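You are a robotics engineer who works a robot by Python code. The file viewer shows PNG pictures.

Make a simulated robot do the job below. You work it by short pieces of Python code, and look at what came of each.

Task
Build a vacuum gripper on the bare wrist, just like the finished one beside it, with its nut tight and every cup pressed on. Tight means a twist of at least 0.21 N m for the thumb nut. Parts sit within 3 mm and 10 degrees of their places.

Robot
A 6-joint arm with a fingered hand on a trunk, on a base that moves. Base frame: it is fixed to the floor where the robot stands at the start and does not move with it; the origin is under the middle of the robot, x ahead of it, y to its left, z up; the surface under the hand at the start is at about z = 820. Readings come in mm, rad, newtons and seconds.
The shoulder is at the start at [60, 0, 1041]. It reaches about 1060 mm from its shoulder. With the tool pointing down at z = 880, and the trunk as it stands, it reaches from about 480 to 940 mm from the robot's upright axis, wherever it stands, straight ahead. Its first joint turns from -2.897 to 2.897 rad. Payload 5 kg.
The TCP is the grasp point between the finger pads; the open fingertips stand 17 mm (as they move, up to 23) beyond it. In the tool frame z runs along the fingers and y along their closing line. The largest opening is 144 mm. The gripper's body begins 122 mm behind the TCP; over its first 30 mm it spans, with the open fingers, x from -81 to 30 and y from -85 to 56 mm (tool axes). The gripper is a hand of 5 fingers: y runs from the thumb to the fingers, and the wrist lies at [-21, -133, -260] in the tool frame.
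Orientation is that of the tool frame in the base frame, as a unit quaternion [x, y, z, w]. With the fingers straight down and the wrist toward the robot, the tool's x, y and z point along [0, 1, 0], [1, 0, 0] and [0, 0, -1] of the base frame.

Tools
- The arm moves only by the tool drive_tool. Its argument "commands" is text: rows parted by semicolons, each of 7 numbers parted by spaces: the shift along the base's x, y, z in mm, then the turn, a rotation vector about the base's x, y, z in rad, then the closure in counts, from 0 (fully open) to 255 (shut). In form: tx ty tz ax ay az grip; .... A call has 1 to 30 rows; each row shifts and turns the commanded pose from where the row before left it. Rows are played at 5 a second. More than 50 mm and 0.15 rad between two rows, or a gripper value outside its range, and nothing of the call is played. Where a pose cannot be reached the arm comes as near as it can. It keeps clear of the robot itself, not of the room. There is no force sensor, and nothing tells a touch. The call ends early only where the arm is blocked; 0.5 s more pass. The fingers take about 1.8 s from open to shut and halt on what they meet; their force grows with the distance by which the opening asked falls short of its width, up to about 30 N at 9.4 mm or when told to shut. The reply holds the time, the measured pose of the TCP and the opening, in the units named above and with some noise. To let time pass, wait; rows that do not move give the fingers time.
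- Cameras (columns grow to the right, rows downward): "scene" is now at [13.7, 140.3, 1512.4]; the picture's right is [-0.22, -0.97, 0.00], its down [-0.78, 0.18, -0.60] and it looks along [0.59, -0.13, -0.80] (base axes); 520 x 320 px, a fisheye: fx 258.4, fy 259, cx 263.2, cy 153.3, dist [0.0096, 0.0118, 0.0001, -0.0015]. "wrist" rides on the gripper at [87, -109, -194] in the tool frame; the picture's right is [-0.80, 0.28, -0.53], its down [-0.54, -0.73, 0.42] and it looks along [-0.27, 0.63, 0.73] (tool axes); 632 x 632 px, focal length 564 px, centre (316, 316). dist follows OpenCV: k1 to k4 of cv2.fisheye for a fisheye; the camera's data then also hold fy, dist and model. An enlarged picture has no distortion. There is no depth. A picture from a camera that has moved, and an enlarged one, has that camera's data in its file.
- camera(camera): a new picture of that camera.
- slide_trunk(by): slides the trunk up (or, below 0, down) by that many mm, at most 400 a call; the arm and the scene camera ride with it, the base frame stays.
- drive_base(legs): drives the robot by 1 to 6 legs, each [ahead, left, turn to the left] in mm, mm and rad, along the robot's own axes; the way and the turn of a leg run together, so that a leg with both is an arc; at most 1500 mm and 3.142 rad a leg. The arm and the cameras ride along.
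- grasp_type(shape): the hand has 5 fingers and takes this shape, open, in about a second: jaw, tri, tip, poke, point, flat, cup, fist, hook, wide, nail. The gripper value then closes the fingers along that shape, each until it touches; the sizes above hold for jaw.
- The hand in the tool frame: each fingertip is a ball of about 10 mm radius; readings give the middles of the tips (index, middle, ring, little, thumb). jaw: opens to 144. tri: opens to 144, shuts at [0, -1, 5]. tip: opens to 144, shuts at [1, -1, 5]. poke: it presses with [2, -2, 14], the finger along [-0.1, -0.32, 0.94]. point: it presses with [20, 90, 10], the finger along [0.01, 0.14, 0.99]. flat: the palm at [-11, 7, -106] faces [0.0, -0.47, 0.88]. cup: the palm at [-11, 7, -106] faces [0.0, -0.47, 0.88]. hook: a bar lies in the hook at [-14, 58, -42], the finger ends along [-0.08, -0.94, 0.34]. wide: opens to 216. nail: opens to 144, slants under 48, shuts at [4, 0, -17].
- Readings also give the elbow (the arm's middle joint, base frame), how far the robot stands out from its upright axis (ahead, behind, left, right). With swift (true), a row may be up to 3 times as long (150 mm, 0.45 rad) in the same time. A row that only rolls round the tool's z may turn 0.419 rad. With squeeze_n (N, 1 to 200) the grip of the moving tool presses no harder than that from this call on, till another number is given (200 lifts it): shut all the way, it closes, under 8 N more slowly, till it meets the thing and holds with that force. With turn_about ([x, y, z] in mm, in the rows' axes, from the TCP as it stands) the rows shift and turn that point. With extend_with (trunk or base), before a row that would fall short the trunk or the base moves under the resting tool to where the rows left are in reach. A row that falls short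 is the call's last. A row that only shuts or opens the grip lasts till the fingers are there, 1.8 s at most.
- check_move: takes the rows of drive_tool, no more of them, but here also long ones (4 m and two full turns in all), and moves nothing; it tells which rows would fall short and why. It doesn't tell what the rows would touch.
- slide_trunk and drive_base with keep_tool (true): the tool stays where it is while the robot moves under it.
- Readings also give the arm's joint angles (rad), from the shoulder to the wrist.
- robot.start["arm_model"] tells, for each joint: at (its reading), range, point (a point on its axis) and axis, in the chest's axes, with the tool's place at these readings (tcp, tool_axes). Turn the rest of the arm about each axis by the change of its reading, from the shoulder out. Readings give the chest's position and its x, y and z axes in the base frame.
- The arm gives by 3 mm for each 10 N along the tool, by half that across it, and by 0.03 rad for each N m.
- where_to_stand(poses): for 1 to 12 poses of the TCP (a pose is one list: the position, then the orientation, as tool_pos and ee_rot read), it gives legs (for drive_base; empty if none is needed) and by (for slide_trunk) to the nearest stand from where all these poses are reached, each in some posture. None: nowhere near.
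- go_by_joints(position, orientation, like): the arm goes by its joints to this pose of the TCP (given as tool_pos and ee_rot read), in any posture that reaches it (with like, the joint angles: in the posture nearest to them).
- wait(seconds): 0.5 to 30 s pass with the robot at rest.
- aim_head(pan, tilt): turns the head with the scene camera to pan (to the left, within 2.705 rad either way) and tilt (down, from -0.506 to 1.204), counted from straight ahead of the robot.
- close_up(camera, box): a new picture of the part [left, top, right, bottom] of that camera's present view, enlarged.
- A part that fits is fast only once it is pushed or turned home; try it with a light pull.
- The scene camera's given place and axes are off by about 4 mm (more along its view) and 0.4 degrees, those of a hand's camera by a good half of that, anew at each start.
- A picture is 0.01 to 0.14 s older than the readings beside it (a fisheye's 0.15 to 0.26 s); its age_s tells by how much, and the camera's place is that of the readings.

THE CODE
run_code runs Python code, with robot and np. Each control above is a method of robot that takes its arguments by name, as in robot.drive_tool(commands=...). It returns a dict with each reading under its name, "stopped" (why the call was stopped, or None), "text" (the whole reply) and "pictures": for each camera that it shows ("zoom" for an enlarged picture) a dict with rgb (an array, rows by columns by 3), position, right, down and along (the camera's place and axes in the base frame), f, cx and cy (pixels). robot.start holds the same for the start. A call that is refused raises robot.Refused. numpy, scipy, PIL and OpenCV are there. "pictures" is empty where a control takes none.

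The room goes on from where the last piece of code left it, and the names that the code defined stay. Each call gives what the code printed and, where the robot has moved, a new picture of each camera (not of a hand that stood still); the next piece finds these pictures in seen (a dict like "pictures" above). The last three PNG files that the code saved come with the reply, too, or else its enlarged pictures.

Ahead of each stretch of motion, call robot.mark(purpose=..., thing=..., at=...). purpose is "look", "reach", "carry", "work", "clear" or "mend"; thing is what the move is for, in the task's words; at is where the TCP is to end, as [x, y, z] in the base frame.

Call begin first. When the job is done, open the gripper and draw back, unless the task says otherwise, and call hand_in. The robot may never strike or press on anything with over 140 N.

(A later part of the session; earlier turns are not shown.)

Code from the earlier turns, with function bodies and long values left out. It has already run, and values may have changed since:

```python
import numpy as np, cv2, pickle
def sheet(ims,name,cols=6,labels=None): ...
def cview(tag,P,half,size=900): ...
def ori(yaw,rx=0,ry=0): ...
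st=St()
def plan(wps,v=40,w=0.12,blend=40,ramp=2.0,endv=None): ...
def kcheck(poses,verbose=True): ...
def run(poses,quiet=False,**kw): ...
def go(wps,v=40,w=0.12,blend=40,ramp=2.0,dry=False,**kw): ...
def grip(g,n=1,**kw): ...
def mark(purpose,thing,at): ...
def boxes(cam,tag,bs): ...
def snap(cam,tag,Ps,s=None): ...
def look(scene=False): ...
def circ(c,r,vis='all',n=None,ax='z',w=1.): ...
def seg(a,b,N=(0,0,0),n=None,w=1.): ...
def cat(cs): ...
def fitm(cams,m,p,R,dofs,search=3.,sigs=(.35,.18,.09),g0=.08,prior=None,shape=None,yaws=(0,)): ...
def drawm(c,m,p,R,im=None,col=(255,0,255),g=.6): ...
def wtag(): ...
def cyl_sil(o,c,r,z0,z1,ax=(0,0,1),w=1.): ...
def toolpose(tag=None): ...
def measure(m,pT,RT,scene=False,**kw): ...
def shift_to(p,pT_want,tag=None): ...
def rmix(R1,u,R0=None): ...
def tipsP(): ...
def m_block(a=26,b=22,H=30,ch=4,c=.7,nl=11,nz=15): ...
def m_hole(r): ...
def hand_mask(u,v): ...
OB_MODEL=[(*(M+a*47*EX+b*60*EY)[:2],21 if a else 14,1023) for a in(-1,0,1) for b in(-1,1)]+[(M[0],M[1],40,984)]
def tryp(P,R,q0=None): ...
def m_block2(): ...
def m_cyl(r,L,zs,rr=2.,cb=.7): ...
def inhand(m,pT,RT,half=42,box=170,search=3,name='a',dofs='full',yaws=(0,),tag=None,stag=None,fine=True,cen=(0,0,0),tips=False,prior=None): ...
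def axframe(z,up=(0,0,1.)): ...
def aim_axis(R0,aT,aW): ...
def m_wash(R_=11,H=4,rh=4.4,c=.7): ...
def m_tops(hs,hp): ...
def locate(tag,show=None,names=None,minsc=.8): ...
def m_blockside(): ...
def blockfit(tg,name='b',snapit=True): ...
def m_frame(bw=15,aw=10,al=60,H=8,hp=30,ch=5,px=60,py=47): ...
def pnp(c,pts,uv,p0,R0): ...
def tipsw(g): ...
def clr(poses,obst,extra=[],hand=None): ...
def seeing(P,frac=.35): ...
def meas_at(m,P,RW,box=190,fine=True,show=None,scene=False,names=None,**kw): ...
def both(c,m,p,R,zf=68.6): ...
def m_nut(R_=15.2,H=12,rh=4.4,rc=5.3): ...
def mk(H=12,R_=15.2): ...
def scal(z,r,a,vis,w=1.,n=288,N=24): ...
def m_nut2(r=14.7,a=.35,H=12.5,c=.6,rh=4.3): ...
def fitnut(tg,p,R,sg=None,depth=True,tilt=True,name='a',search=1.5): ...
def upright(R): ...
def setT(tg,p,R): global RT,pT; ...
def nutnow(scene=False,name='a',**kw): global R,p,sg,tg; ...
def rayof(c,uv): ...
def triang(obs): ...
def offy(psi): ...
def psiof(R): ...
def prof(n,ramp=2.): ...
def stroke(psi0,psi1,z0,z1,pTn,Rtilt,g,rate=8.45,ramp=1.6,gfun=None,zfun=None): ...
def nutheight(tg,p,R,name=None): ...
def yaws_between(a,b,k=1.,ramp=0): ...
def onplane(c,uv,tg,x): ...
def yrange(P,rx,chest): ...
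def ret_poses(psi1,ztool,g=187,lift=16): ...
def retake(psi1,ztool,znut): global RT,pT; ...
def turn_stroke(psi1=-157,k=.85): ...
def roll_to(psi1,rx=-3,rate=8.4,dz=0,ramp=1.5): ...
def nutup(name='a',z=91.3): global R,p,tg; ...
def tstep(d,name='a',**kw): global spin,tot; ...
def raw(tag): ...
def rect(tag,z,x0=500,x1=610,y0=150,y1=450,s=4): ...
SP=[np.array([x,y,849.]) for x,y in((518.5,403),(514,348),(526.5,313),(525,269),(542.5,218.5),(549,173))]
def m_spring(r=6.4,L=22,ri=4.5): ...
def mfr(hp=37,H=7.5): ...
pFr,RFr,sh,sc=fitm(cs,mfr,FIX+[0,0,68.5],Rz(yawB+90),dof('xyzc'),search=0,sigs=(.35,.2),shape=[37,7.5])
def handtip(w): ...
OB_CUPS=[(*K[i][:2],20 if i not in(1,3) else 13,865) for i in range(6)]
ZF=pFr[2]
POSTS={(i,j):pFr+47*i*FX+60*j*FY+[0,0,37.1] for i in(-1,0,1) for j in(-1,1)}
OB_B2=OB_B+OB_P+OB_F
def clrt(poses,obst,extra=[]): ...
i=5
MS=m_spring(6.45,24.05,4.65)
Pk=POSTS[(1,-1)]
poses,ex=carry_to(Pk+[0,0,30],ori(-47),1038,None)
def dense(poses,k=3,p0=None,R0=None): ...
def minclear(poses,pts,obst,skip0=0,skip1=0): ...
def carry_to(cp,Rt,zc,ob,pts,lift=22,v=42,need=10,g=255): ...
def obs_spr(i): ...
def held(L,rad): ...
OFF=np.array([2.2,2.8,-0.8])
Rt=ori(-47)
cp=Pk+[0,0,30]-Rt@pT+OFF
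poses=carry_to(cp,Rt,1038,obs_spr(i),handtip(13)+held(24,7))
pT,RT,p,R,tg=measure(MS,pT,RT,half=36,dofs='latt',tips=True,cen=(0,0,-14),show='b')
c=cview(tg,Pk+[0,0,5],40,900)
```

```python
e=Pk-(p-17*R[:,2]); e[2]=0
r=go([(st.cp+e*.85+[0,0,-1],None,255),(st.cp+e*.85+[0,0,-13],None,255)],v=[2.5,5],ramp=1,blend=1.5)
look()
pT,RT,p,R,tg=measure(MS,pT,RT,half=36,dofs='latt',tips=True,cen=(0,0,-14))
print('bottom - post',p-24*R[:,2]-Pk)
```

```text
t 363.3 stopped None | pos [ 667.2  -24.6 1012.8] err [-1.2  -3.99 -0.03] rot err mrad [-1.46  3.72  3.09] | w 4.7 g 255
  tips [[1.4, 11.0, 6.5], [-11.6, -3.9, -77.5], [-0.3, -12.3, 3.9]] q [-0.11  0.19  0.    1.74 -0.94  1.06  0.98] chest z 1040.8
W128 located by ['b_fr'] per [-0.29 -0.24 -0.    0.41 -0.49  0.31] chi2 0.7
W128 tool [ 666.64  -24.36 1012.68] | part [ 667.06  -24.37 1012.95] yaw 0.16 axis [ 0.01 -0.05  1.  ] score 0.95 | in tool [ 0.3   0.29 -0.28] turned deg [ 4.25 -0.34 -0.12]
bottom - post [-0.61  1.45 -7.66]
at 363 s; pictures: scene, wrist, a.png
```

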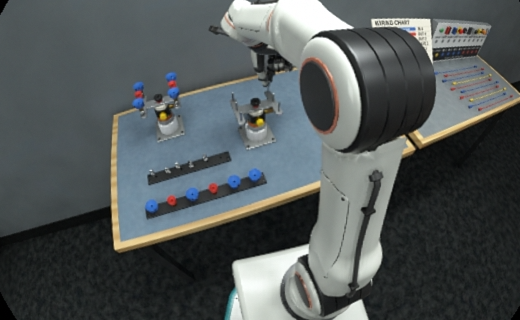

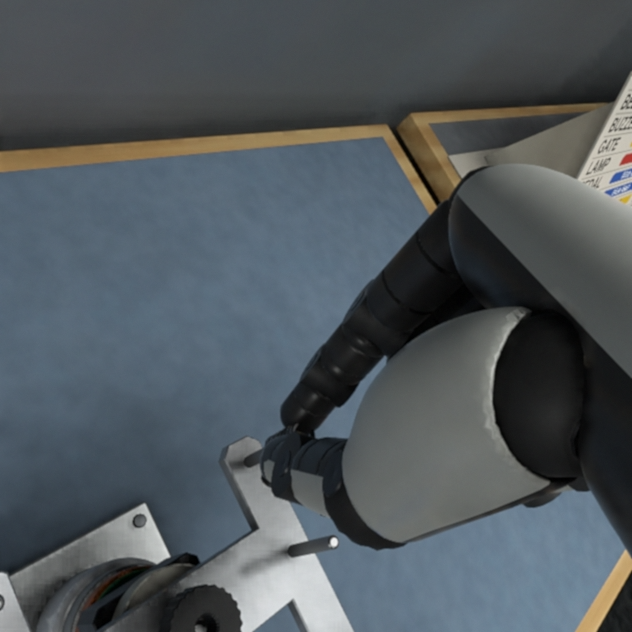

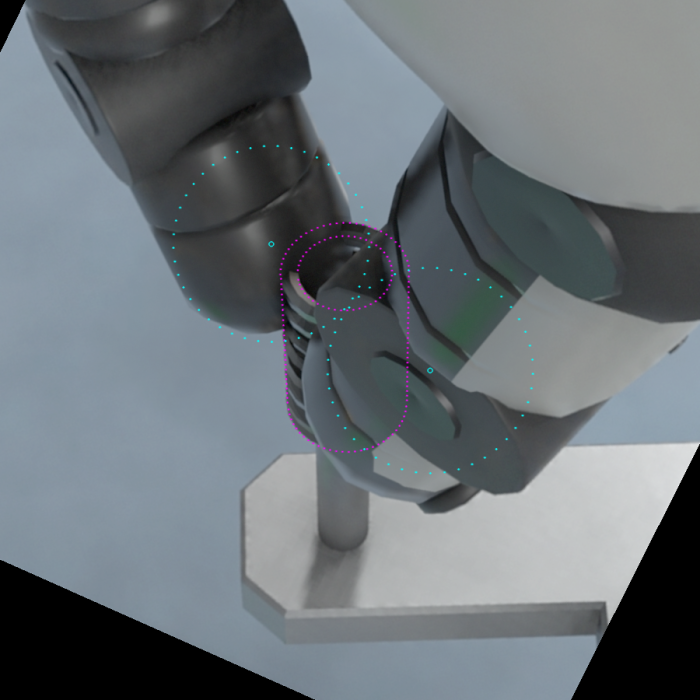

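```python
r=grip(237,1)
print(st.w,st.tips[[0,4]])
look()
pT,RT,p,R,tg=measure(MS,pT,toolpose()[1].T,half=36,dofs='latt',tips=True,cen=(0,0,-14))
print('bottom - post',p-24*R[:,2]-Pk)
```

```text
t 364.6 stopped None | pos [ 667.2  -24.6 1012.9] err [-1.2  -3.99  0.07] rot err mrad [-0.73  1.86  3.09] | w 8.9 g 237
  tips [[2.1, 14.8, 5.7], [-11.8, -4.2, -73.4], [-0.4, -16.2, 4.3]] q [-0.11  0.19  0.    1.74 -0.94  1.06  0.98] chest z 1040.8
8.9 [[  2.1  14.8   5.7]
 [ -0.4 -16.2   4.3]]
W129 located by ['b_fr'] per [-0.21 -0.2   0.01  0.35 -0.35  0.24] chi2 0.4
W129 tool [ 666.49  -24.38 1012.86] | part [ 665.3   -27.09 1014.84] yaw 0.00 axis [0.04 0.01 1.  ] score 0.63 | in tool [-2.73  1.16 -1.98] turned deg [ 1.39 -1.96  0.01]
bottom - post [-3.03 -2.54 -5.78]
at 365 s; pictures: scene, wrist, a.png
```

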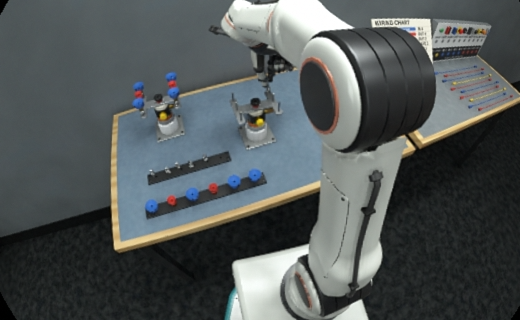

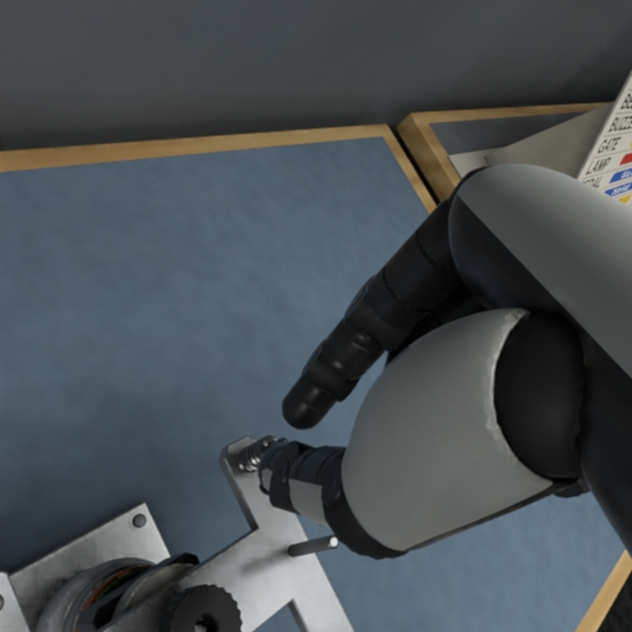

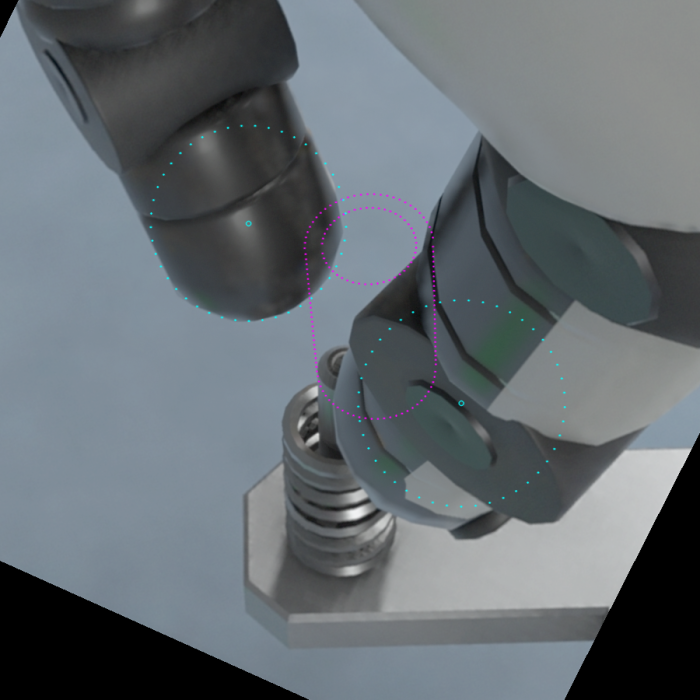

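```python
def reach_to(cp,Rt,zc,ob,pts,g,lift=18,v=42,need=9,drop=22):
    p0=st.cp.copy(); d=np.r_[(cp-p0)[:2],0]
    for f in(.3,.4,.5,.6,.7,.8,.9,.97,1.):
        wps=[(np.r_[p0[:2],max(zc-4,p0[2]+2)],None,g),(np.r_[p0[:2],zc+4]+f*d,rmix(Rt,.7),g),(cp+[0,0,drop],Rt,g),(cp,Rt,g)]
        poses=[(a,b,g) for a,b,_ in plan(wps,v=[20,v,v,12],w=.12,blend=[14,50,14],ramp=1.5)]
        c=minclear(poses,pts,ob,skip0=45,skip1=0)
        if c>=min(need,minclear([poses[-1]]*2,pts,ob,skip0=np.linalg.norm(d)*.99)-1): break
    print('f',f,'clear',c,'with the start',minclear(poses,pts,ob)); assert c>=3 and kcheck(poses); return poses
def to_spring(i,psi):
    global pT,RT,p,R,tg
    Rs=ori(psi); hov=SP[i]+[0,0,10]-Rs@np.array([.4,-.7,0])+OFF
    poses=reach_to(hov,Rs,1024,obs_spr(i),handtip(25),208)
    mark('reach','spring',SP[i]); r=run(poses)
    look(); pT,RT,p,R,tg=meas_at(MS,SP[i],np.eye(3),half=30,dofs='lat',tips=True,cen=(0,0,-8),name='b',search=4)
def take_spring(i):
    global pT,RT,p,R,tg
    cp=shift_to(p,[.5,-.7,-1],tg); print(cp-st.cp)
    r=go([(cp,None,208)],v=4,ramp=1)
    look(); pT,RT,p,R,tg=meas_at(MS,SP[i],np.eye(3),half=30,dofs='lat',cen=(0,0,-8),name=None)
    e=pT-[.5,-.7,0]
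    if abs(e[0])>1.6 or abs(e[1])>1.8 or pT[2]>1.5: cp=shift_to(p,[.5,-.7,-.5],tg); cp=st.cp+.8*(cp-st.cp); print('second correction',cp-st.cp); r=run([(cp,st.cR,208)])
    r=grip(240,1,squeeze_n=3.5)
    look(); pT,RT,p,R,tg=meas_at(MS,SP[i],np.eye(3),half=30,dofs='latt',tips=True,cen=(0,0,-8)); print(st.tips[[0,4]].tolist(),st.w)
i=4; to_spring(i,-47)
```

```text
f 0.7 clear 11.3 with the start 6.4
rows 13 min joint margin 0.60 max dq 0.10 unreached 0 end q [-0.68  0.33  0.    1.97 -1.12  1.14  1.7 ]
t 367.7 stopped None | pos [541.1 216.9 860.4] err [-3.02 -2.79 -0.8 ] rot err mrad [ 0.   -0.    1.23] | w 26.5 g 208
  tips [[0.8, 22.8, 5.6], [-12.5, -4.6, -67.2], [-0.3, -23.1, 4.0]] q [-0.67  0.31  0.    1.99 -1.12  1.13  1.7 ] chest z 1040.5
W130 located by ['b_fl'] per [-0.3   0.14  0.05 -0.26 -0.54 -0.06] chi2 0.5
W130 tool [540.53 217.83 861.34] | part [541.57 218.13 851.69] yaw 0.00 axis [-0. -0.  1.] score 1.33 | in tool [0.98 0.52 9.65] turned deg [-0. -0. -0.]
at 368 s; pictures: scene, wrist, b.png
```

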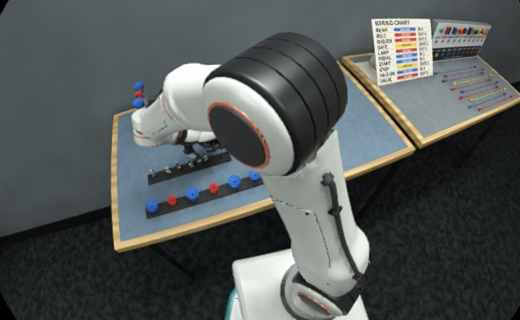

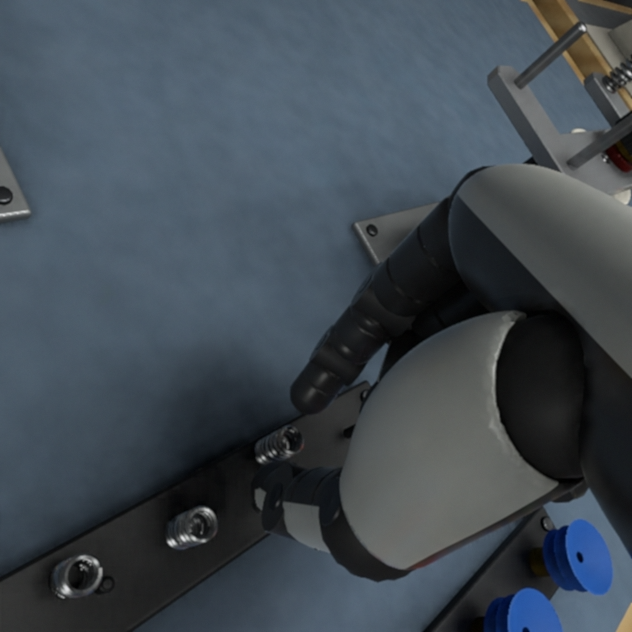

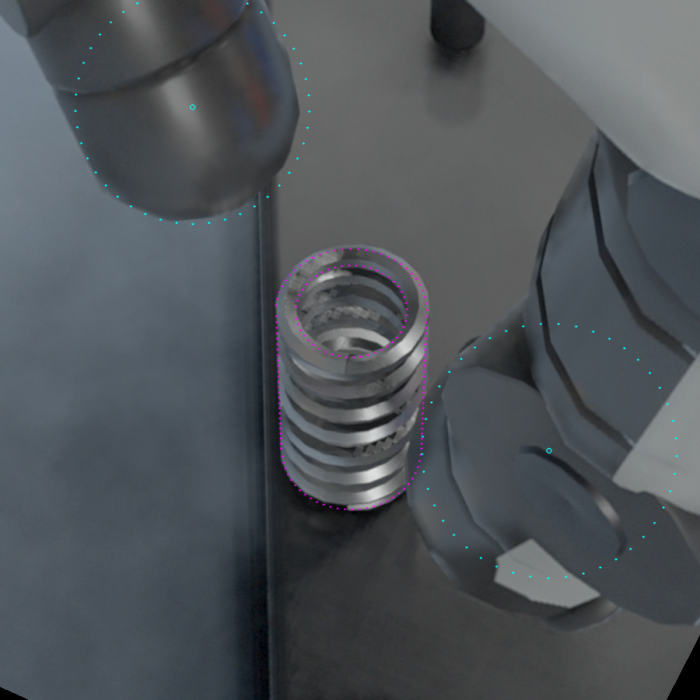

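```python
take_spring(i)
```

```text
[  1.15  -0.55 -10.66]
t 368.7 stopped None | pos [542.1 216.3 850.9] err [-3.17 -2.84  0.36] rot err mrad [ 0.   -0.    1.23] | w 26.5 g 208
  tips [[0.8, 22.8, 5.6], [-12.5, -4.6, -67.2], [-0.3, -23.1, 4.0]] q [-0.67  0.33  0.    1.99 -1.13  1.11  1.73] chest z 1040.4
W131 located by ['b_fl'] per [-0.97  0.77  0.24 -1.39 -1.72 -0.12] chi2 7.4
W131 tool [543.19 215.84 849.25] | part [542.52 217.41 852.22] yaw -0.00 axis [-0.  0.  1.] score 1.44 | in tool [ 0.58 -1.62 -2.97] turned deg [-0.  0. -0.]
t 370.0 stopped None | pos [542.  216.3 851.1] err [-3.27 -2.84  0.56] rot err mrad [1.13 2.59 4.95] | w 10.9 g 240
  tips [[2.1, 15.3, 6.3], [-12.3, -5.8, -74.2], [-0.1, -16.3, 3.6]] q [-0.67  0.33  0.    1.99 -1.13  1.11  1.73] chest z 1040.5
W132 located by ['b_fl'] per [-0.94  0.69  0.22 -1.25 -1.67 -0.12] chi2 6.6
W132 tool [543.17 215.92 849.41] | part [543.06 216.77 852.68] yaw -0.00 axis [-0.01 -0.01  1.  ] score 1.20 | in tool [ 0.5  -0.7  -3.27] turned deg [ 0.27  0.73 -0.  ]
[[2.1, 15.3, 6.3], [-0.1, -16.3, 3.6]] 10.9
at 370 s; pictures: scene, wrist, a.png
```

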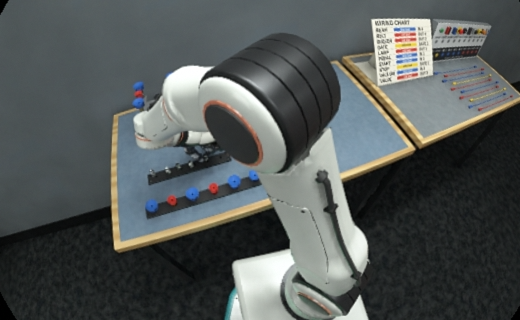

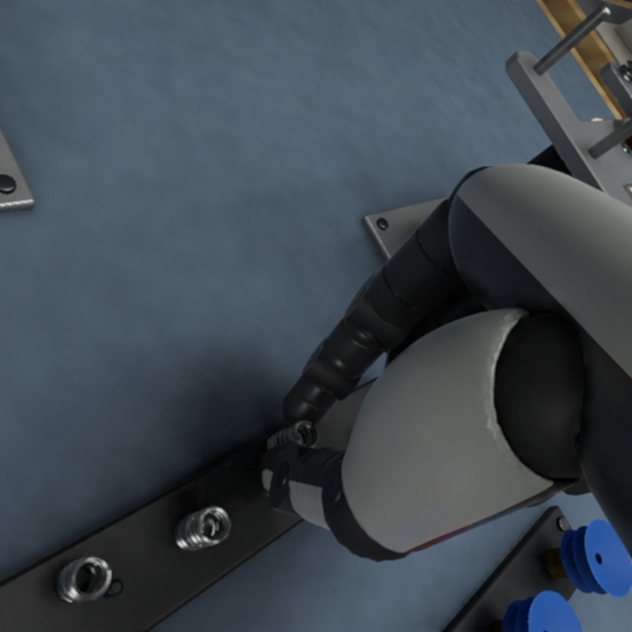

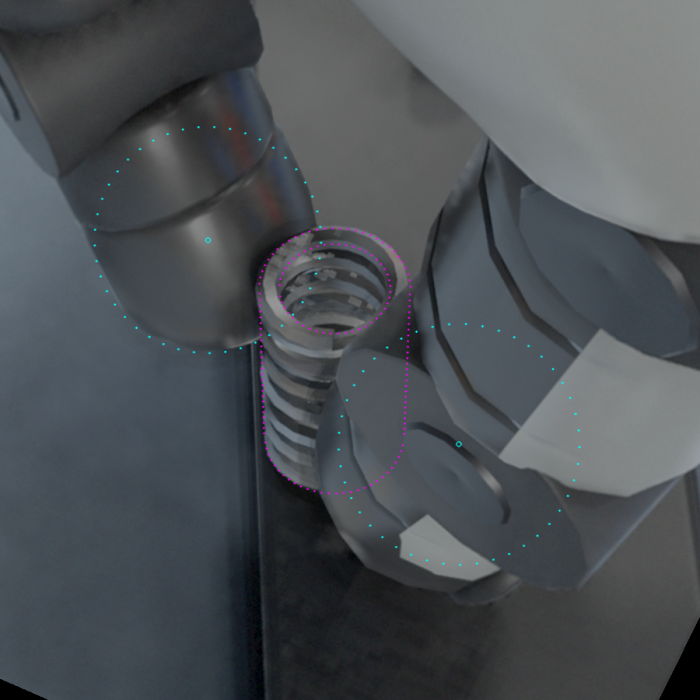

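```python
def carry_spring(i,key,psi=-45,lift=22):
    global pT,RT,p,R,tg,Pk
    Pk=POSTS[key]; Rt=ori(psi); cp=Pk+[0,0,31]-Rt@pT+OFF
    poses=carry_to(cp,Rt,1038,obs_spr(i),handtip(13)+held(24,7),lift=lift,g=240)
    mark('carry','spring',Pk+[0,0,-13]); r=run(poses)
    look(); pT,RT,p,R,tg=measure(MS,pT,RT,half=36,dofs='latt',tips=True,cen=(0,0,-14),name=None)
    print('bottom - post',p-24*R[:,2]-Pk,'w',st.w)
    snap('wrist',tg,[Pk]); c=cview(tg,Pk+[0,0,5],40,800); sheet([drawm(c,MS,p,R,drawm(c,mfr(37.1,8),pFr,RFr))],'c')
def thread_spring():
    global pT,RT,p,R,tg
    e=Pk-(p-17*R[:,2]); e[2]=0; dz=(p[2]-24)-Pk[2]
    r=go([(st.cp+e*.85+[0,0,-max(0,dz-3)],None,240),(st.cp+e*.85+[0,0,-dz-8],None,240)],v=[3,5],ramp=1,blend=1.5)
    look(); pT,RT,p,R,tg=measure(MS,pT,RT,half=36,dofs='latt',tips=True,cen=(0,0,-14),name='b')
    print('bottom - post',p-24*R[:,2]-Pk,'w',st.w)
def seat_spring():
    global pT,RT,p,R,tg
    e=Pk-(p-12*R[:,2]); e[2]=0; dz=(p[2]-24)-ZF
    r=go([(st.cp+e*.7+[0,0,-dz+1.2],None,240)],v=8,ramp=1)
    mark('clear','spring',st.cp+[0,0,35])
    r=grip(208,1)
    if st.w<21: r=grip(208,2)
    look(); pT,RT,p,R,tg=meas_at(MS,np.r_[Pk[:2],ZF+24],np.eye(3),half=36,dofs='latt',tips=True,cen=(0,0,-10))
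    print('spring - post',p-12*R[:,2]-Pk+[0,0,25.1],'w',st.w)
pT[2]=-2.3
carry_spring(i,(0,-1))
```

```text
f 0.5 clear 11.7 at the ends 4.9
rows 14 min joint margin 0.60 max dq 0.11 unreached 0 end q [-0.11  0.05  0.    1.87 -0.93  1.04  0.96]
t 373.2 stopped None | pos [ 619.7  -30.9 1026.6] err [-3.28 -2.86  2.06] rot err mrad [1.85 0.76 0.5 ] | w 11.0 g 240
  tips [[0.7, 13.6, 5.3], [-12.0, -4.5, -76.2], [-0.1, -16.3, 3.6]] q [-0.1   0.04  0.    1.88 -0.92  1.04  0.94] chest z 1040.8
W133 located by ['b_nr', 'b_fr'] per [ 0.03  0.12  0.   -0.1  -0.06 -0.43] chi2 0.2
W133 tool [ 621.01  -29.83 1026.43] | part [ 621.16  -29.15 1028.86] yaw 1.97 axis [0.01 0.01 1.  ] score 1.05 | in tool [ 0.59 -0.38 -2.43] turned deg [-0.51 -1.53  0.  ]
bottom - post [0.38 0.57 8.22] w 11.0
at 373 s; pictures: scene, wrist, c.png
```

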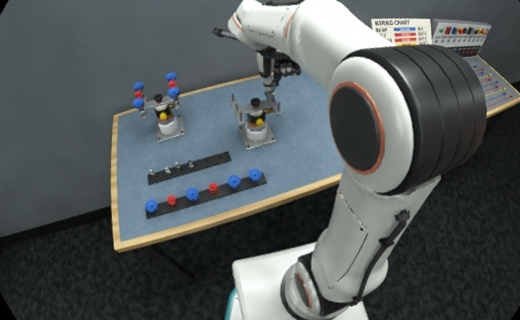

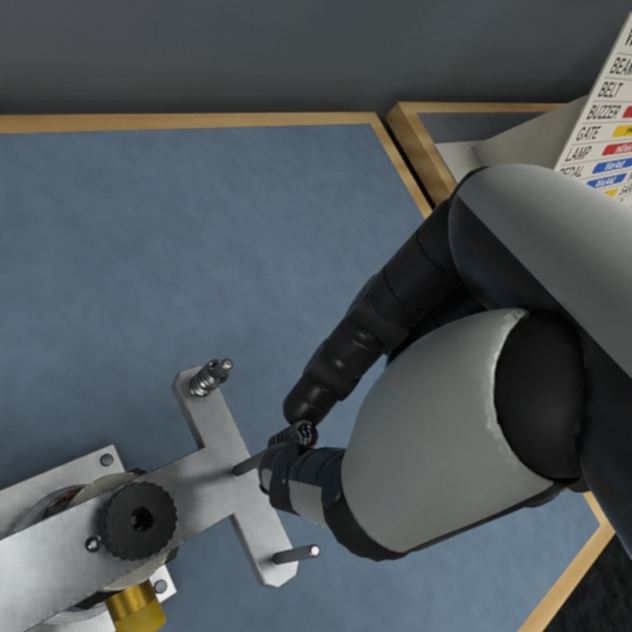

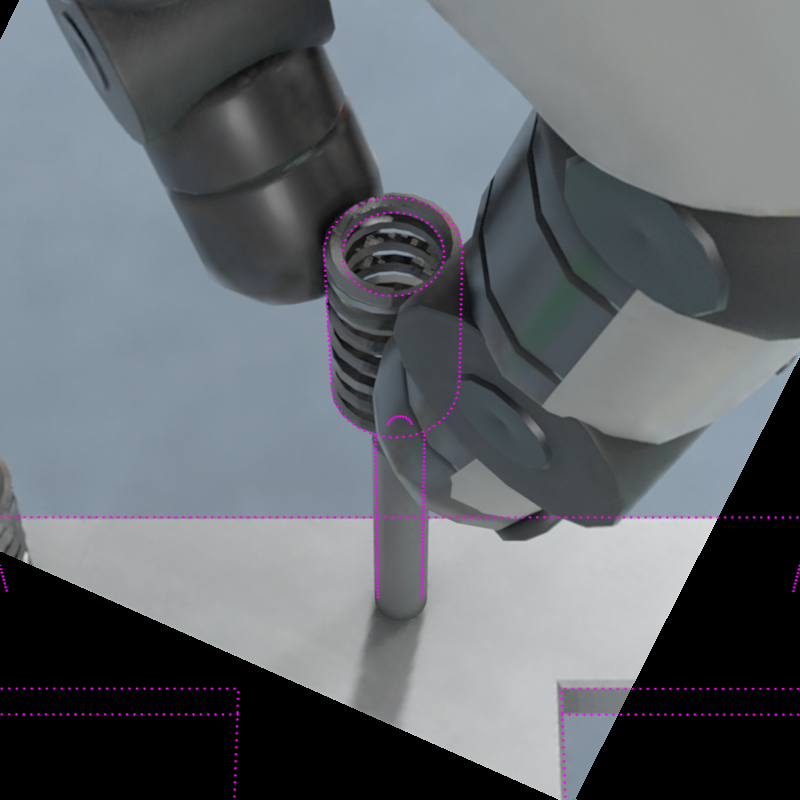

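```python
thread_spring()
assert np.hypot(*(p-24*R[:,2]-Pk)[:2])<2.4 and st.w>8
seat_spring()
```

```text
t 374.7 stopped None | pos [ 620.5  -31.4 1008.5] err [-2.12 -2.81  0.18] rot err mrad [1.85 0.76 0.5 ] | w 10.2 g 240
  tips [[2.3, 12.2, 5.5], [-12.4, -5.1, -77.4], [1.1, -12.5, 3.3]] q [-0.1   0.06  0.    1.91 -0.93  1.    0.99] chest z 1040.8
W134 located by ['b_fr'] per [-0.14  0.88 -0.27 -1.63 -0.4  -0.49] chi2 4.2
W134 tool [ 620.04  -31.07 1008.51] | part [ 619.14  -27.78 1009.13] yaw 1.90 axis [-0.05  0.03  1.  ] score 0.81 | in tool [ 1.69 -2.96 -0.61] turned deg [-2.95  1.48 -0.05]
bottom - post [ -0.34   1.51 -11.48] w 10.2
t 375.9 stopped None | pos [620.  -35.7 986. ] err [-3.26 -5.81  2.07] rot err mrad [1.85 0.76 0.5 ] | w 8.0 g 240
  tips [[1.3, 13.7, 5.9], [-12.9, -5.1, -67.0], [-0.2, -17.1, 3.7]] q [-0.09  0.08  0.    1.94 -0.94  0.94  1.05] chest z 1040.7
t 376.7 stopped None | pos [620.2 -35.5 986.2] err [-3.06 -5.61  2.27] rot err mrad [1.85 0.76 0.5 ] | w 24.5 g 208
  tips [[-0.2, 21.4, 6.1], [-13.1, -5.1, -65.9], [0.5, -23.8, 4.0]] q [-0.1   0.08  0.    1.94 -0.95  0.94  1.05] chest z 1040.8
W135 located by ['b_fr'] per [-0.64  0.29 -0.3  -0.59 -1.23  0.08] chi2 2.8
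W135 tool [620.73 -34.77 984.85] | part [622.8  -30.29 983.9 ] yaw -0.00 axis [-0.01 -0.01  1.  ] score 1.51 | in tool [ 4.63 -1.7   0.96] turned deg [ 0.16  0.58 -0.  ]
spring - post [ 2.22 -0.19  0.36] w 24.5
at 377 s; pictures: scene, wrist, b.png, a.png
```

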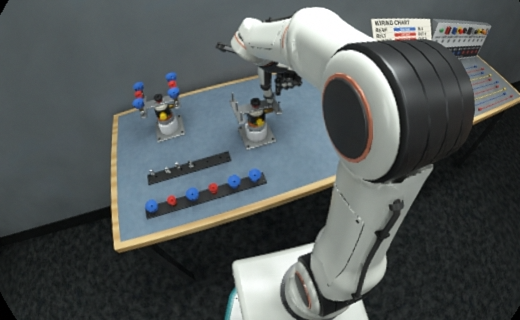

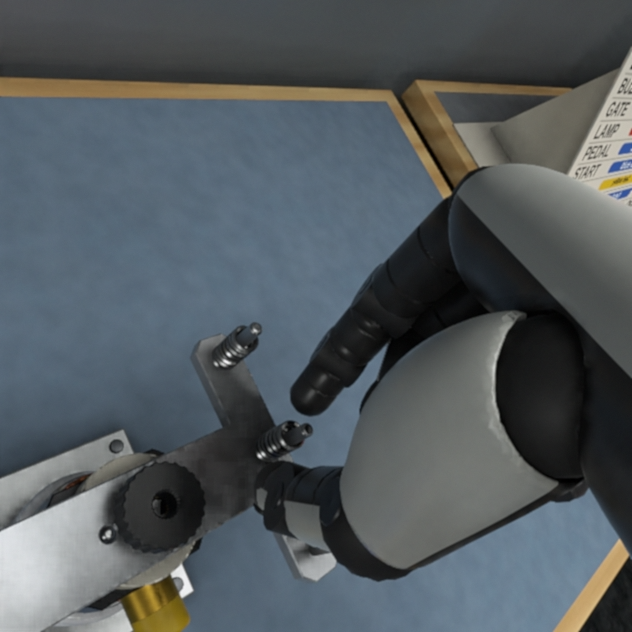

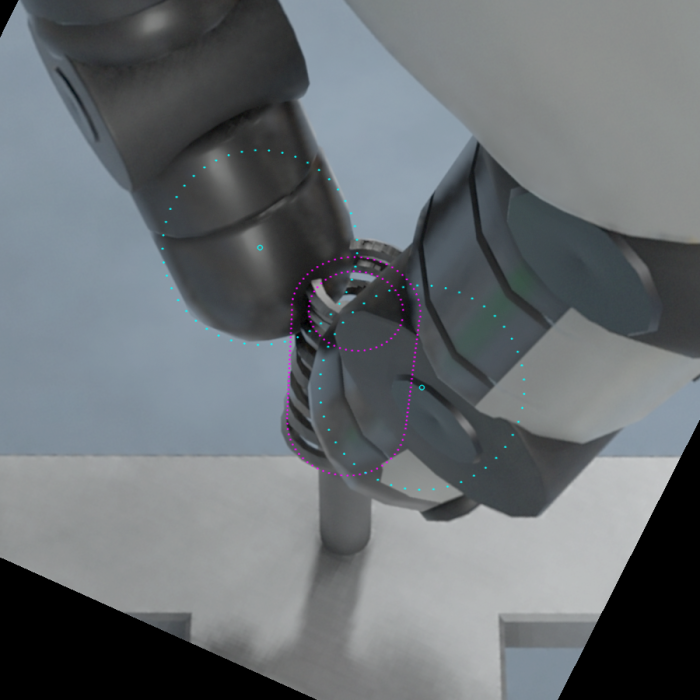

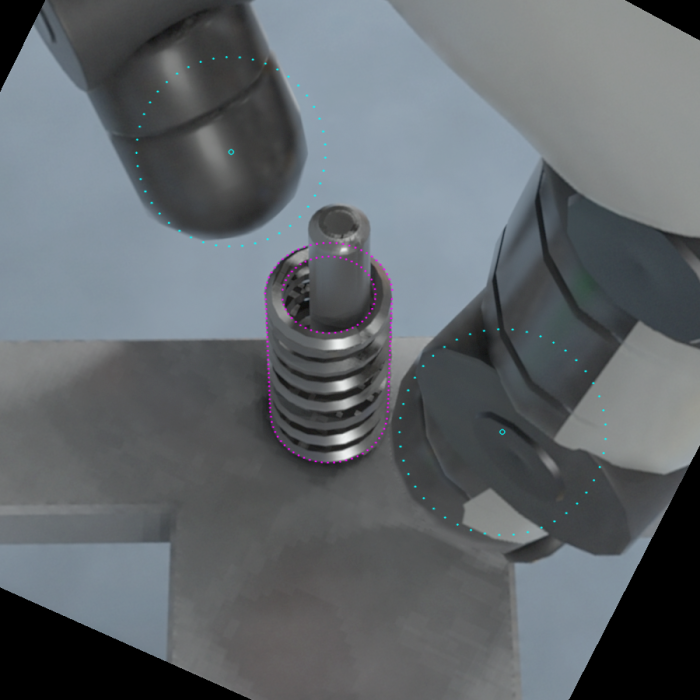

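```python
i=3; to_spring(i,-40)
assert abs(pT[0])<5 and abs(pT[1])<5
take_spring(i)
```

```text
f 0.5 clear 10.8 with the start 5.9
rows 14 min joint margin 0.60 max dq 0.10 unreached 0 end q [-0.77  0.34  0.    1.95 -1.12  1.13  1.69]
t 380.0 stopped None | pos [526.  264.7 861. ] err [-1.07 -5.64 -0.2 ] rot err mrad [-0.84  1.81 -1.7 ] | w 24.3 g 208
  tips [[-0.2, 21.4, 6.1], [-13.1, -5.1, -65.9], [0.5, -23.8, 4.0]] q [-0.76  0.32  0.    1.97 -1.13  1.12  1.68] chest z 1041.2
W136 located by ['scr_nr'] per [-0.89  0.22 -0.23 -0.21 -1.34 -0.42] chi2 3.7
W136 tool [526.04 266.15 862.19] | part [524.64 267.96 852.22] yaw -0.00 axis [0. 0. 1.] score 1.13 | in tool [ 0.51 -2.22  9.97] turned deg [-0.  0. -0.]
[ -1.19   0.97 -10.97]
t 381.2 stopped None | pos [524.1 267.2 850.8] err [-1.78 -4.11  0.57] rot err mrad [-0.84  1.81 -1.7 ] | w 24.3 g 208
  tips [[-0.2, 21.4, 6.1], [-13.1, -5.1, -65.9], [0.5, -23.8, 4.0]] q [-0.77  0.34  0.    1.98 -1.13  1.11  1.72] chest z 1041.2
W137 located by ['scr_nr'] per [-0.89  0.05 -0.25  0.03 -1.32 -0.38] chi2 3.6
W137 tool [523.08 267.85 851.09] | part [524.1  268.35 851.89] yaw -0.00 axis [ 0. -0.  1.] score 1.24 | in tool [ 1.04  0.46 -0.81] turned deg [0. 0. 0.]
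t 382.3 stopped None | pos [524.2 267.2 851. ] err [-1.68 -4.11  0.77] rot err mrad [-0.84  1.81 -1.7 ] | w 11.4 g 240
  tips [[1.7, 13.6, 6.8], [-12.7, -4.3, -73.4], [-0.3, -16.7, 3.9]] q [-0.77  0.34  0.    1.98 -1.13  1.11  1.72] chest z 1041.2
W138 located by ['scr_nr'] per [-0.87  0.04 -0.25  0.04 -1.29 -0.37] chi2 3.4
W138 tool [523.19 267.9  851.25] | part [524.04 268.59 851.72] yaw -0.00 axis [0.   0.01 1.  ] score 1.07 | in tool [ 1.07  0.2  -0.46] turned deg [-0.09 -0.31 -0.  ]
[[1.7, 13.6, 6.8], [-0.3, -16.7, 3.9]] 11.4
at 382 s; pictures: scene, wrist, b.png, a.png
```

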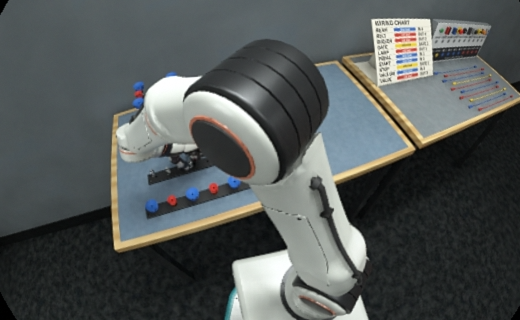

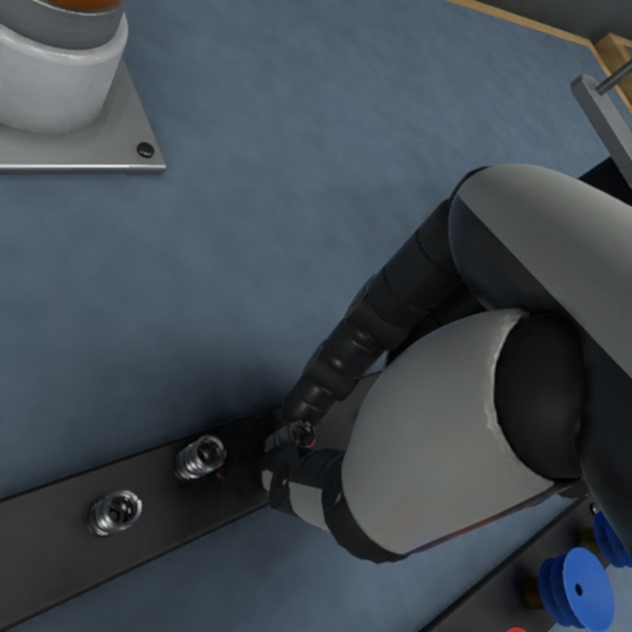

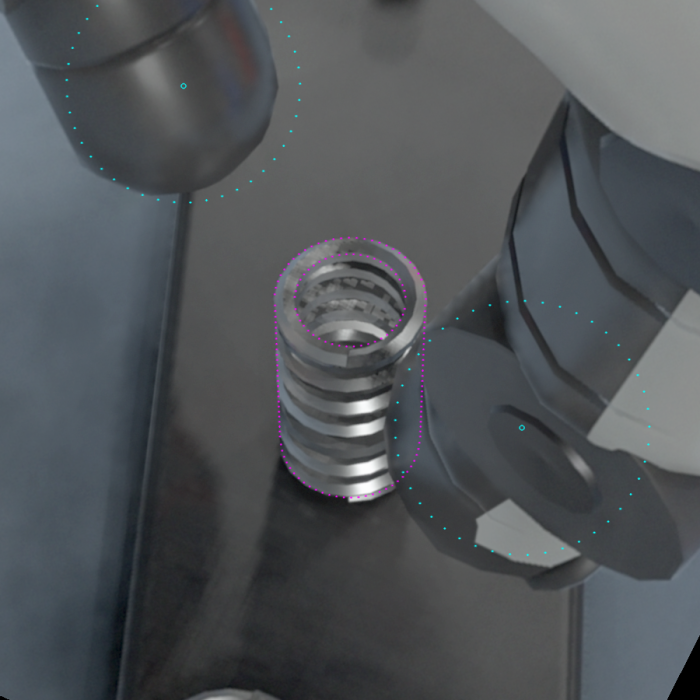

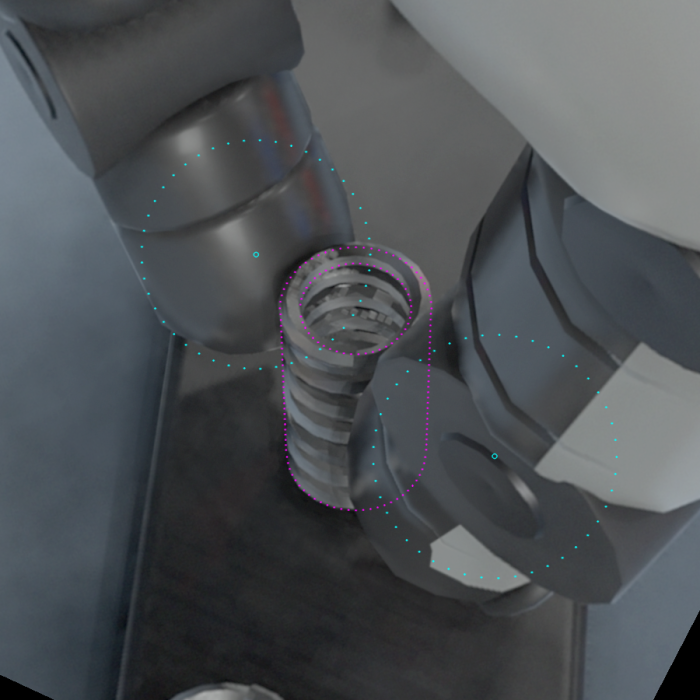

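```python
carry_spring(i,(-1,-1))
```

```text
f 0.5 clear 17.9 at the ends 4.9
rows 14 min joint margin 0.55 max dq 0.10 unreached 0 end q [-0.11 -0.08  0.    2.02 -0.93  1.03  0.96]
t 385.4 stopped None | pos [ 570.5  -37.7 1026.3] err [-4.74 -4.58 -0.08] rot err mrad [ 0.  -0.   0.5] | w 11.4 g 240
  tips [[1.4, 14.7, 5.8], [-11.9, -3.5, -76.7], [0.7, -16.2, 3.1]] q [-0.1  -0.09  0.    2.03 -0.92  1.02  0.95] chest z 1040.4
W139 located by ['b_nr'] per [-0.11 -0.03 -0.03  0.03 -0.21  0.09] chi2 0.1
W139 tool [ 570.84  -37.21 1025.93] | part [ 572.35  -36.88 1026.64] yaw -4.79 axis [ 0.02 -0.03  1.  ] score 1.09 | in tool [ 1.3   0.84 -0.71] turned deg [2.29 0.78 0.01]
bottom - post [-2.11 -0.75  6.02] w 11.4
at 385 s; pictures: scene, wrist, c.png
```

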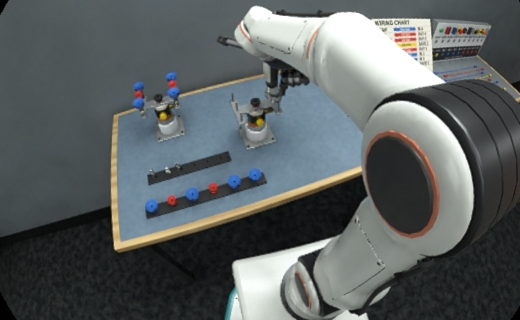

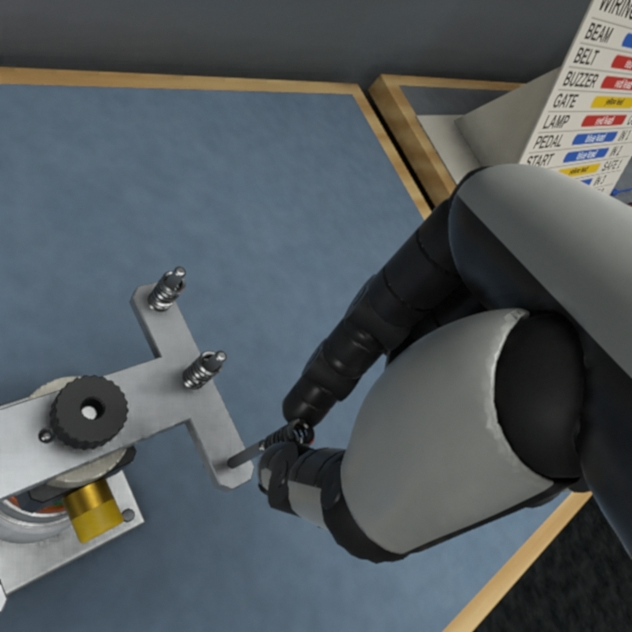

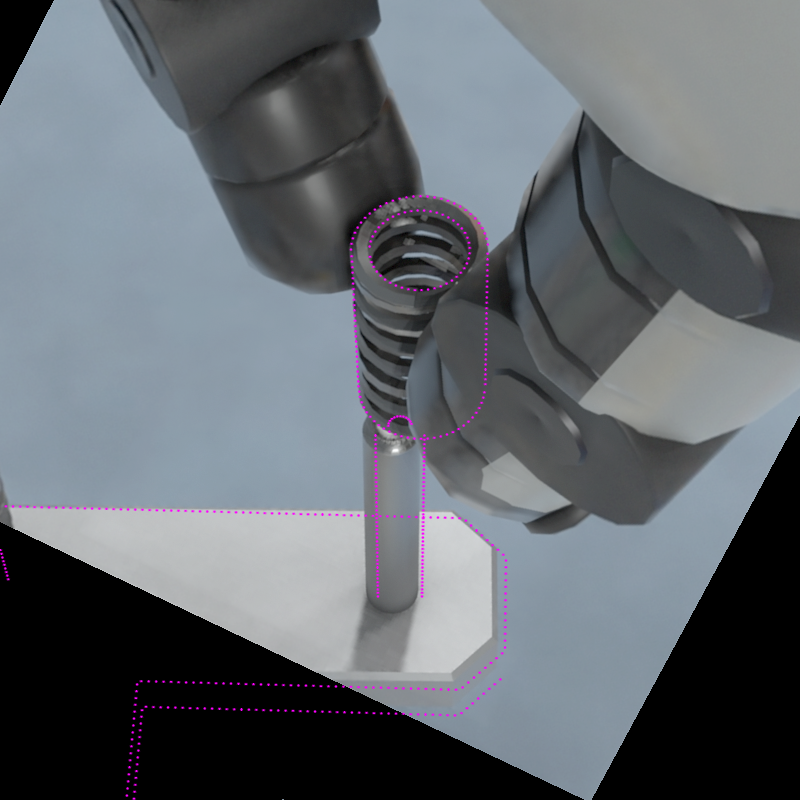

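```python
def m_frame2(hp=37.1,H=8,pr=2.85,bw=18,aw=11,al=59,ch=5,px=60,py=47,only=None):
    poly=np.array([(px-aw,bw),(-px+aw,bw),(-px+aw,al-ch),(-px+aw-ch,al),(-px-aw+ch,al),(-px-aw,al-ch),(-px-aw,-al+ch),(-px-aw+ch,-al),(-px+aw-ch,-al),(-px+aw,-al+ch),(-px+aw,-bw),(px-aw,-bw),(px-aw,-al+ch),(px-aw+ch,-al),(px+aw-ch,-al),(px+aw,-al+ch),(px+aw,al-ch),(px+aw-ch,al),(px-aw+ch,al),(px-aw,al-ch)],float)
    base=[]
    for i in range(len(poly)):
        A,Bq=poly[i],poly[(i+1)%len(poly)]; t=(Bq-A)/np.linalg.norm(Bq-A); n=(t[1],-t[0],0)
        base+=[seg([*A,-.7],[*Bq,-.7]),seg([*A,-H+.7],[*Bq,-H+.7],n,w=.6)]
    base=cat(base)
    def m(o):
        cs=[base]
        for x in(-px,px):
            for y in(-py,0,py): cs+=cyl_sil(o,[x,y,0],pr,0,hp-1.5)+[circ([x,y,hp],1.5,'all',n=24,w=.5),circ([x,y,hp-1.6],pr-.1,'far',n=24)]
        return cat(cs)
    return m
MF2=m_frame2()
def postfix(tg,Pk,half=48,name='c',ov=None):
    C=Pk+[0,0,-25]; snap('wrist',tg,[C],260); c=cview(tg,C,half,900)
    pf,Rf,_,sc=fitm([c],MF2,pFr,RFr,[list(c['right'])+[0,0,0],list(c['down'])+[0,0,0]],search=2,sigs=(.3,.15))
    d=pf-pFr; ray=(C-c['position']); ray/=np.linalg.norm(ray); dh=d-ray*d[2]/ray[2]
    print('frame seen shifted by',d,'level',dh,'sc %.2f'%sc)
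    if name:
        c2=cview(tg,Pk+[0,0,0],40,800); im=drawm(c2,MF2,pf,Rf)
        if ov: im=drawm(c2,*ov,im)
        sheet([im],name)
    return Pk+d
def place_spring():
    global pT,RT,p,R,tg
    e=Pv-(p-17*R[:,2]); e[2]=0; dz=(p[2]-24)-Pv[2]; k=.85
    r=go([(st.cp+e*k+[0,0,-max(0,dz-4)],None,240),(st.cp+e*k+[0,0,-dz-8],None,240),(st.cp+e*k+[0,0,-dz-35.3],None,240)],v=[3,6,9],ramp=1,blend=[1.5,1.5])
    mark('clear','spring',st.cp+[0,0,35])
    r=grip(208,1)
    if st.w<21: r=grip(208,2)
    look(); pT,RT,p,R,tg=meas_at(MS,np.r_[Pk[:2],ZF+24],np.eye(3),half=36,dofs='latt',tips=True,cen=(0,0,-10))
    Pv2=postfix(tg,Pk,name=None); print('spring - post',p-12*R[:,2]-Pv2+[0,0,25.1],'w',st.w)
Pv=postfix(tg,Pk,ov=(MS,p,R)); print('bottom - post',p-24*R[:,2]-Pv)
assert np.linalg.norm(Pv-Pk)<2
place_spring()
```

```text
frame seen shifted by [ 0.98 -0.3   0.24] level [ 1.   -0.44  0.  ] sc 0.50
bottom - post [-3.09 -0.45  5.77]
t 387.5 stopped None | pos [575.2 -36.9 984.4] err [-2.54 -4.36 -0.93] rot err mrad [-1.85 -0.77  0.5 ] | w 9.4 g 240
  tips [[1.2, 14.9, 6.6], [-12.9, -5.2, -67.4], [0.1, -15.5, 4.1]] q [-0.1  -0.04  0.    2.08 -0.96  0.93  1.07] chest z 1040.4
t 388.3 stopped None | pos [575.3 -36.9 984.7] err [-2.44 -4.36 -0.63] rot err mrad [-1.85 -0.77  0.5 ] | w 28.2 g 208
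  tips [[0.2, 22.7, 6.1], [-12.9, -5.2, -67.4], [-1.0, -25.1, 3.4]] q [-0.1  -0.05  0.    2.08 -0.96  0.93  1.07] chest z 1040.5
W140 located by [] per [0. 0. 0. 0. 0. 0.] chi2 0.0
W140 tool [577.06 -39.07 986.85] | part [577.5  -38.55 985.91] yaw 0.00 axis [ 0.   -0.03  1.  ] score 1.39 | in tool [ 0.68 -0.05  0.94] turned deg [1.46 1.2  0.  ]
frame seen shifted by [-2.38  1.57 -1.18] level [-2.46  2.33  0.  ] sc 0.45
spring - post [ 5.9  -4.43  3.55] w 28.2
at 388 s; pictures: scene, wrist, c.png, a.png
```

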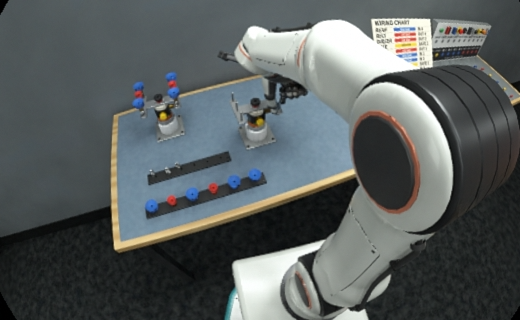

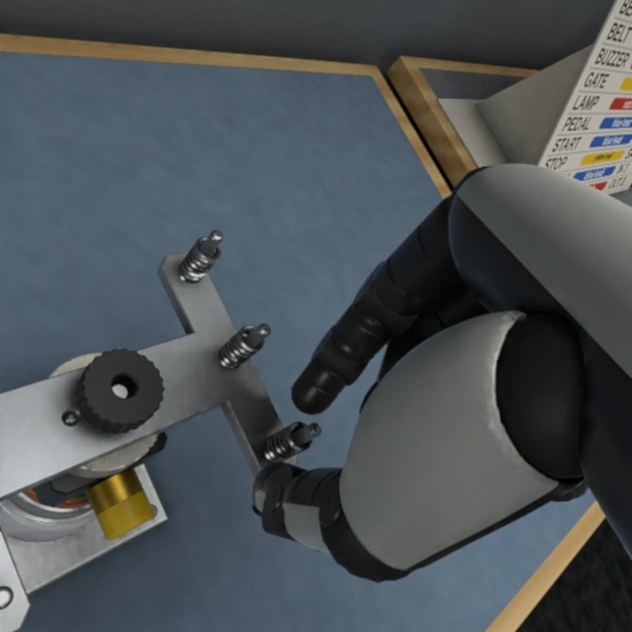

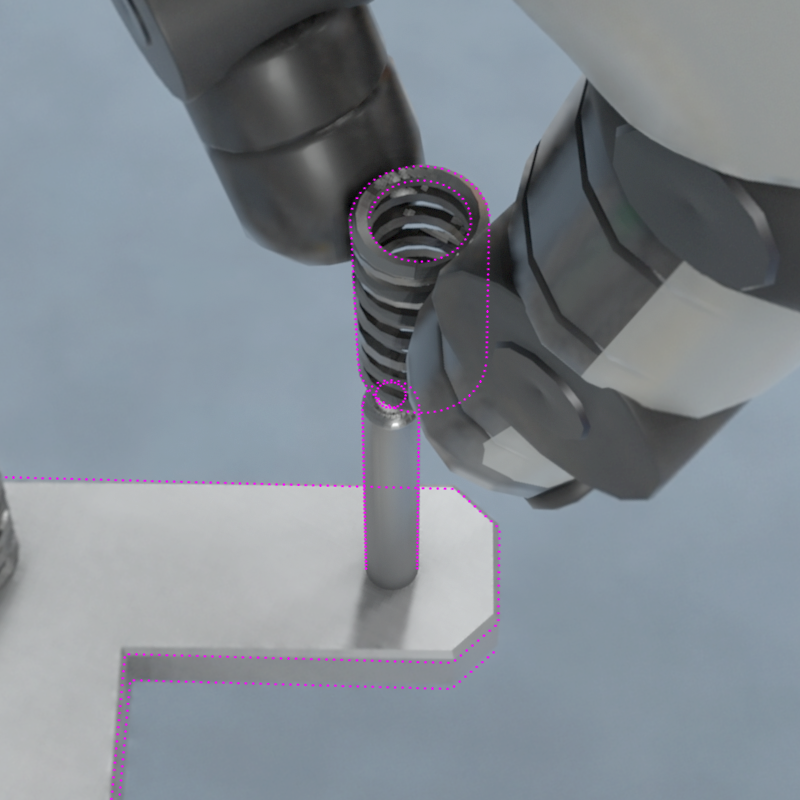

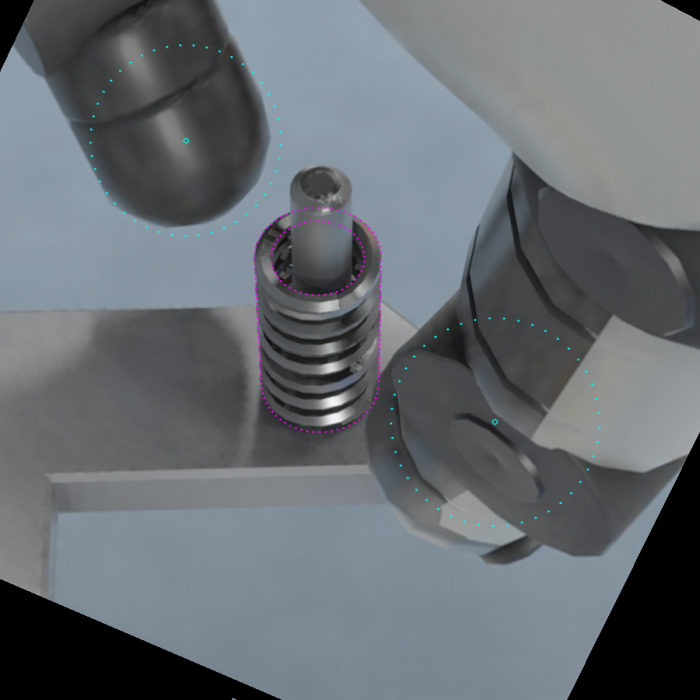

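```python
tagP2=wtag(); look(); boxes('wrist',tagP2,[(210,250,106),(255,337,106),(305,435,106),(120,388,106),(70,418,106)])
i=2; to_spring(i,-28)
assert abs(pT[0])<5 and abs(pT[1])<5
take_spring(i)
```

```text
f 0.4 clear 9.0 with the start 6.9
rows 15 min joint margin 0.50 max dq 0.09 unreached 0 end q [-0.81  0.35  0.    1.93 -1.13  1.02  1.6 ]
t 391.7 stopped None | pos [525.6 310.9 862.5] err [-2.59 -3.09  1.3 ] rot err mrad [ 0.   -0.    4.57] | w 28.2 g 208
  tips [[0.2, 22.7, 6.1], [-12.9, -5.2, -67.4], [-1.0, -25.1, 3.4]] q [-0.81  0.33  0.    1.96 -1.13  1.01  1.61] chest z 1040.7
W142 located by ['scr_nl', 'scr_nr'] per [-0.77  0.94  0.37 -1.44 -1.19 -0.65] chi2 6.9
W142 tool [526.52 311.3  861.06] | part [525.33 311.79 851.99] yaw -0.00 axis [-0. -0.  1.] score 1.23 | in tool [-0.13 -1.26  9.08] turned deg [-0. -0. -0.]
[ -0.8   -0.27 -10.08]
t 392.6 stopped None | pos [524.9 310.5 852.5] err [-2.49 -3.22  1.38] rot err mrad [ 0.   -0.    1.82] | w 28.2 g 208
  tips [[0.2, 22.7, 6.1], [-12.9, -5.2, -67.4], [-1.0, -25.1, 3.4]] q [-0.81  0.35  0.    1.96 -1.14  0.99  1.64] chest z 1040.7
W143 located by ['scr_nl', 'scr_nr'] per [ 0.4  -0.21 -0.01 -0.19  0.36  0.91] chi2 1.6
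W143 tool [526.3  310.19 851.81] | part [525.38 312.02 851.86] yaw 0.00 axis [ 0. -0.  1.] score 1.41 | in tool [ 1.19 -1.67 -0.05] turned deg [-0.  0.  0.]
t 393.7 stopped None | pos [525.1 310.8 852.9] err [-2.29 -2.92  1.78] rot err mrad [ 0.   -0.    4.57] | w 8.4 g 240
  tips [[1.0, 13.1, 6.1], [-12.9, -5.2, -68.2], [0.2, -16.4, 3.4]] q [-0.81  0.35  0.    1.96 -1.14  0.99  1.64] chest z 1040.8
W144 located by ['scr_nl', 'scr_nr'] per [ 0.31 -0.27 -0.06 -0.04  0.24  0.85] chi2 1.3
W144 tool [526.56 310.51 852.22] | part [525.83 311.54 852.28] yaw 0.04 axis [ 0.04 -0.04  1.  ] score 1.14 | in tool [ 0.57 -1.12 -0.07] turned deg [2.99 0.73 0.01]
[[1.0, 13.1, 6.1], [0.2, -16.4, 3.4]] 8.4
at 394 s; pictures: scene, wrist, b.png, a.png
```

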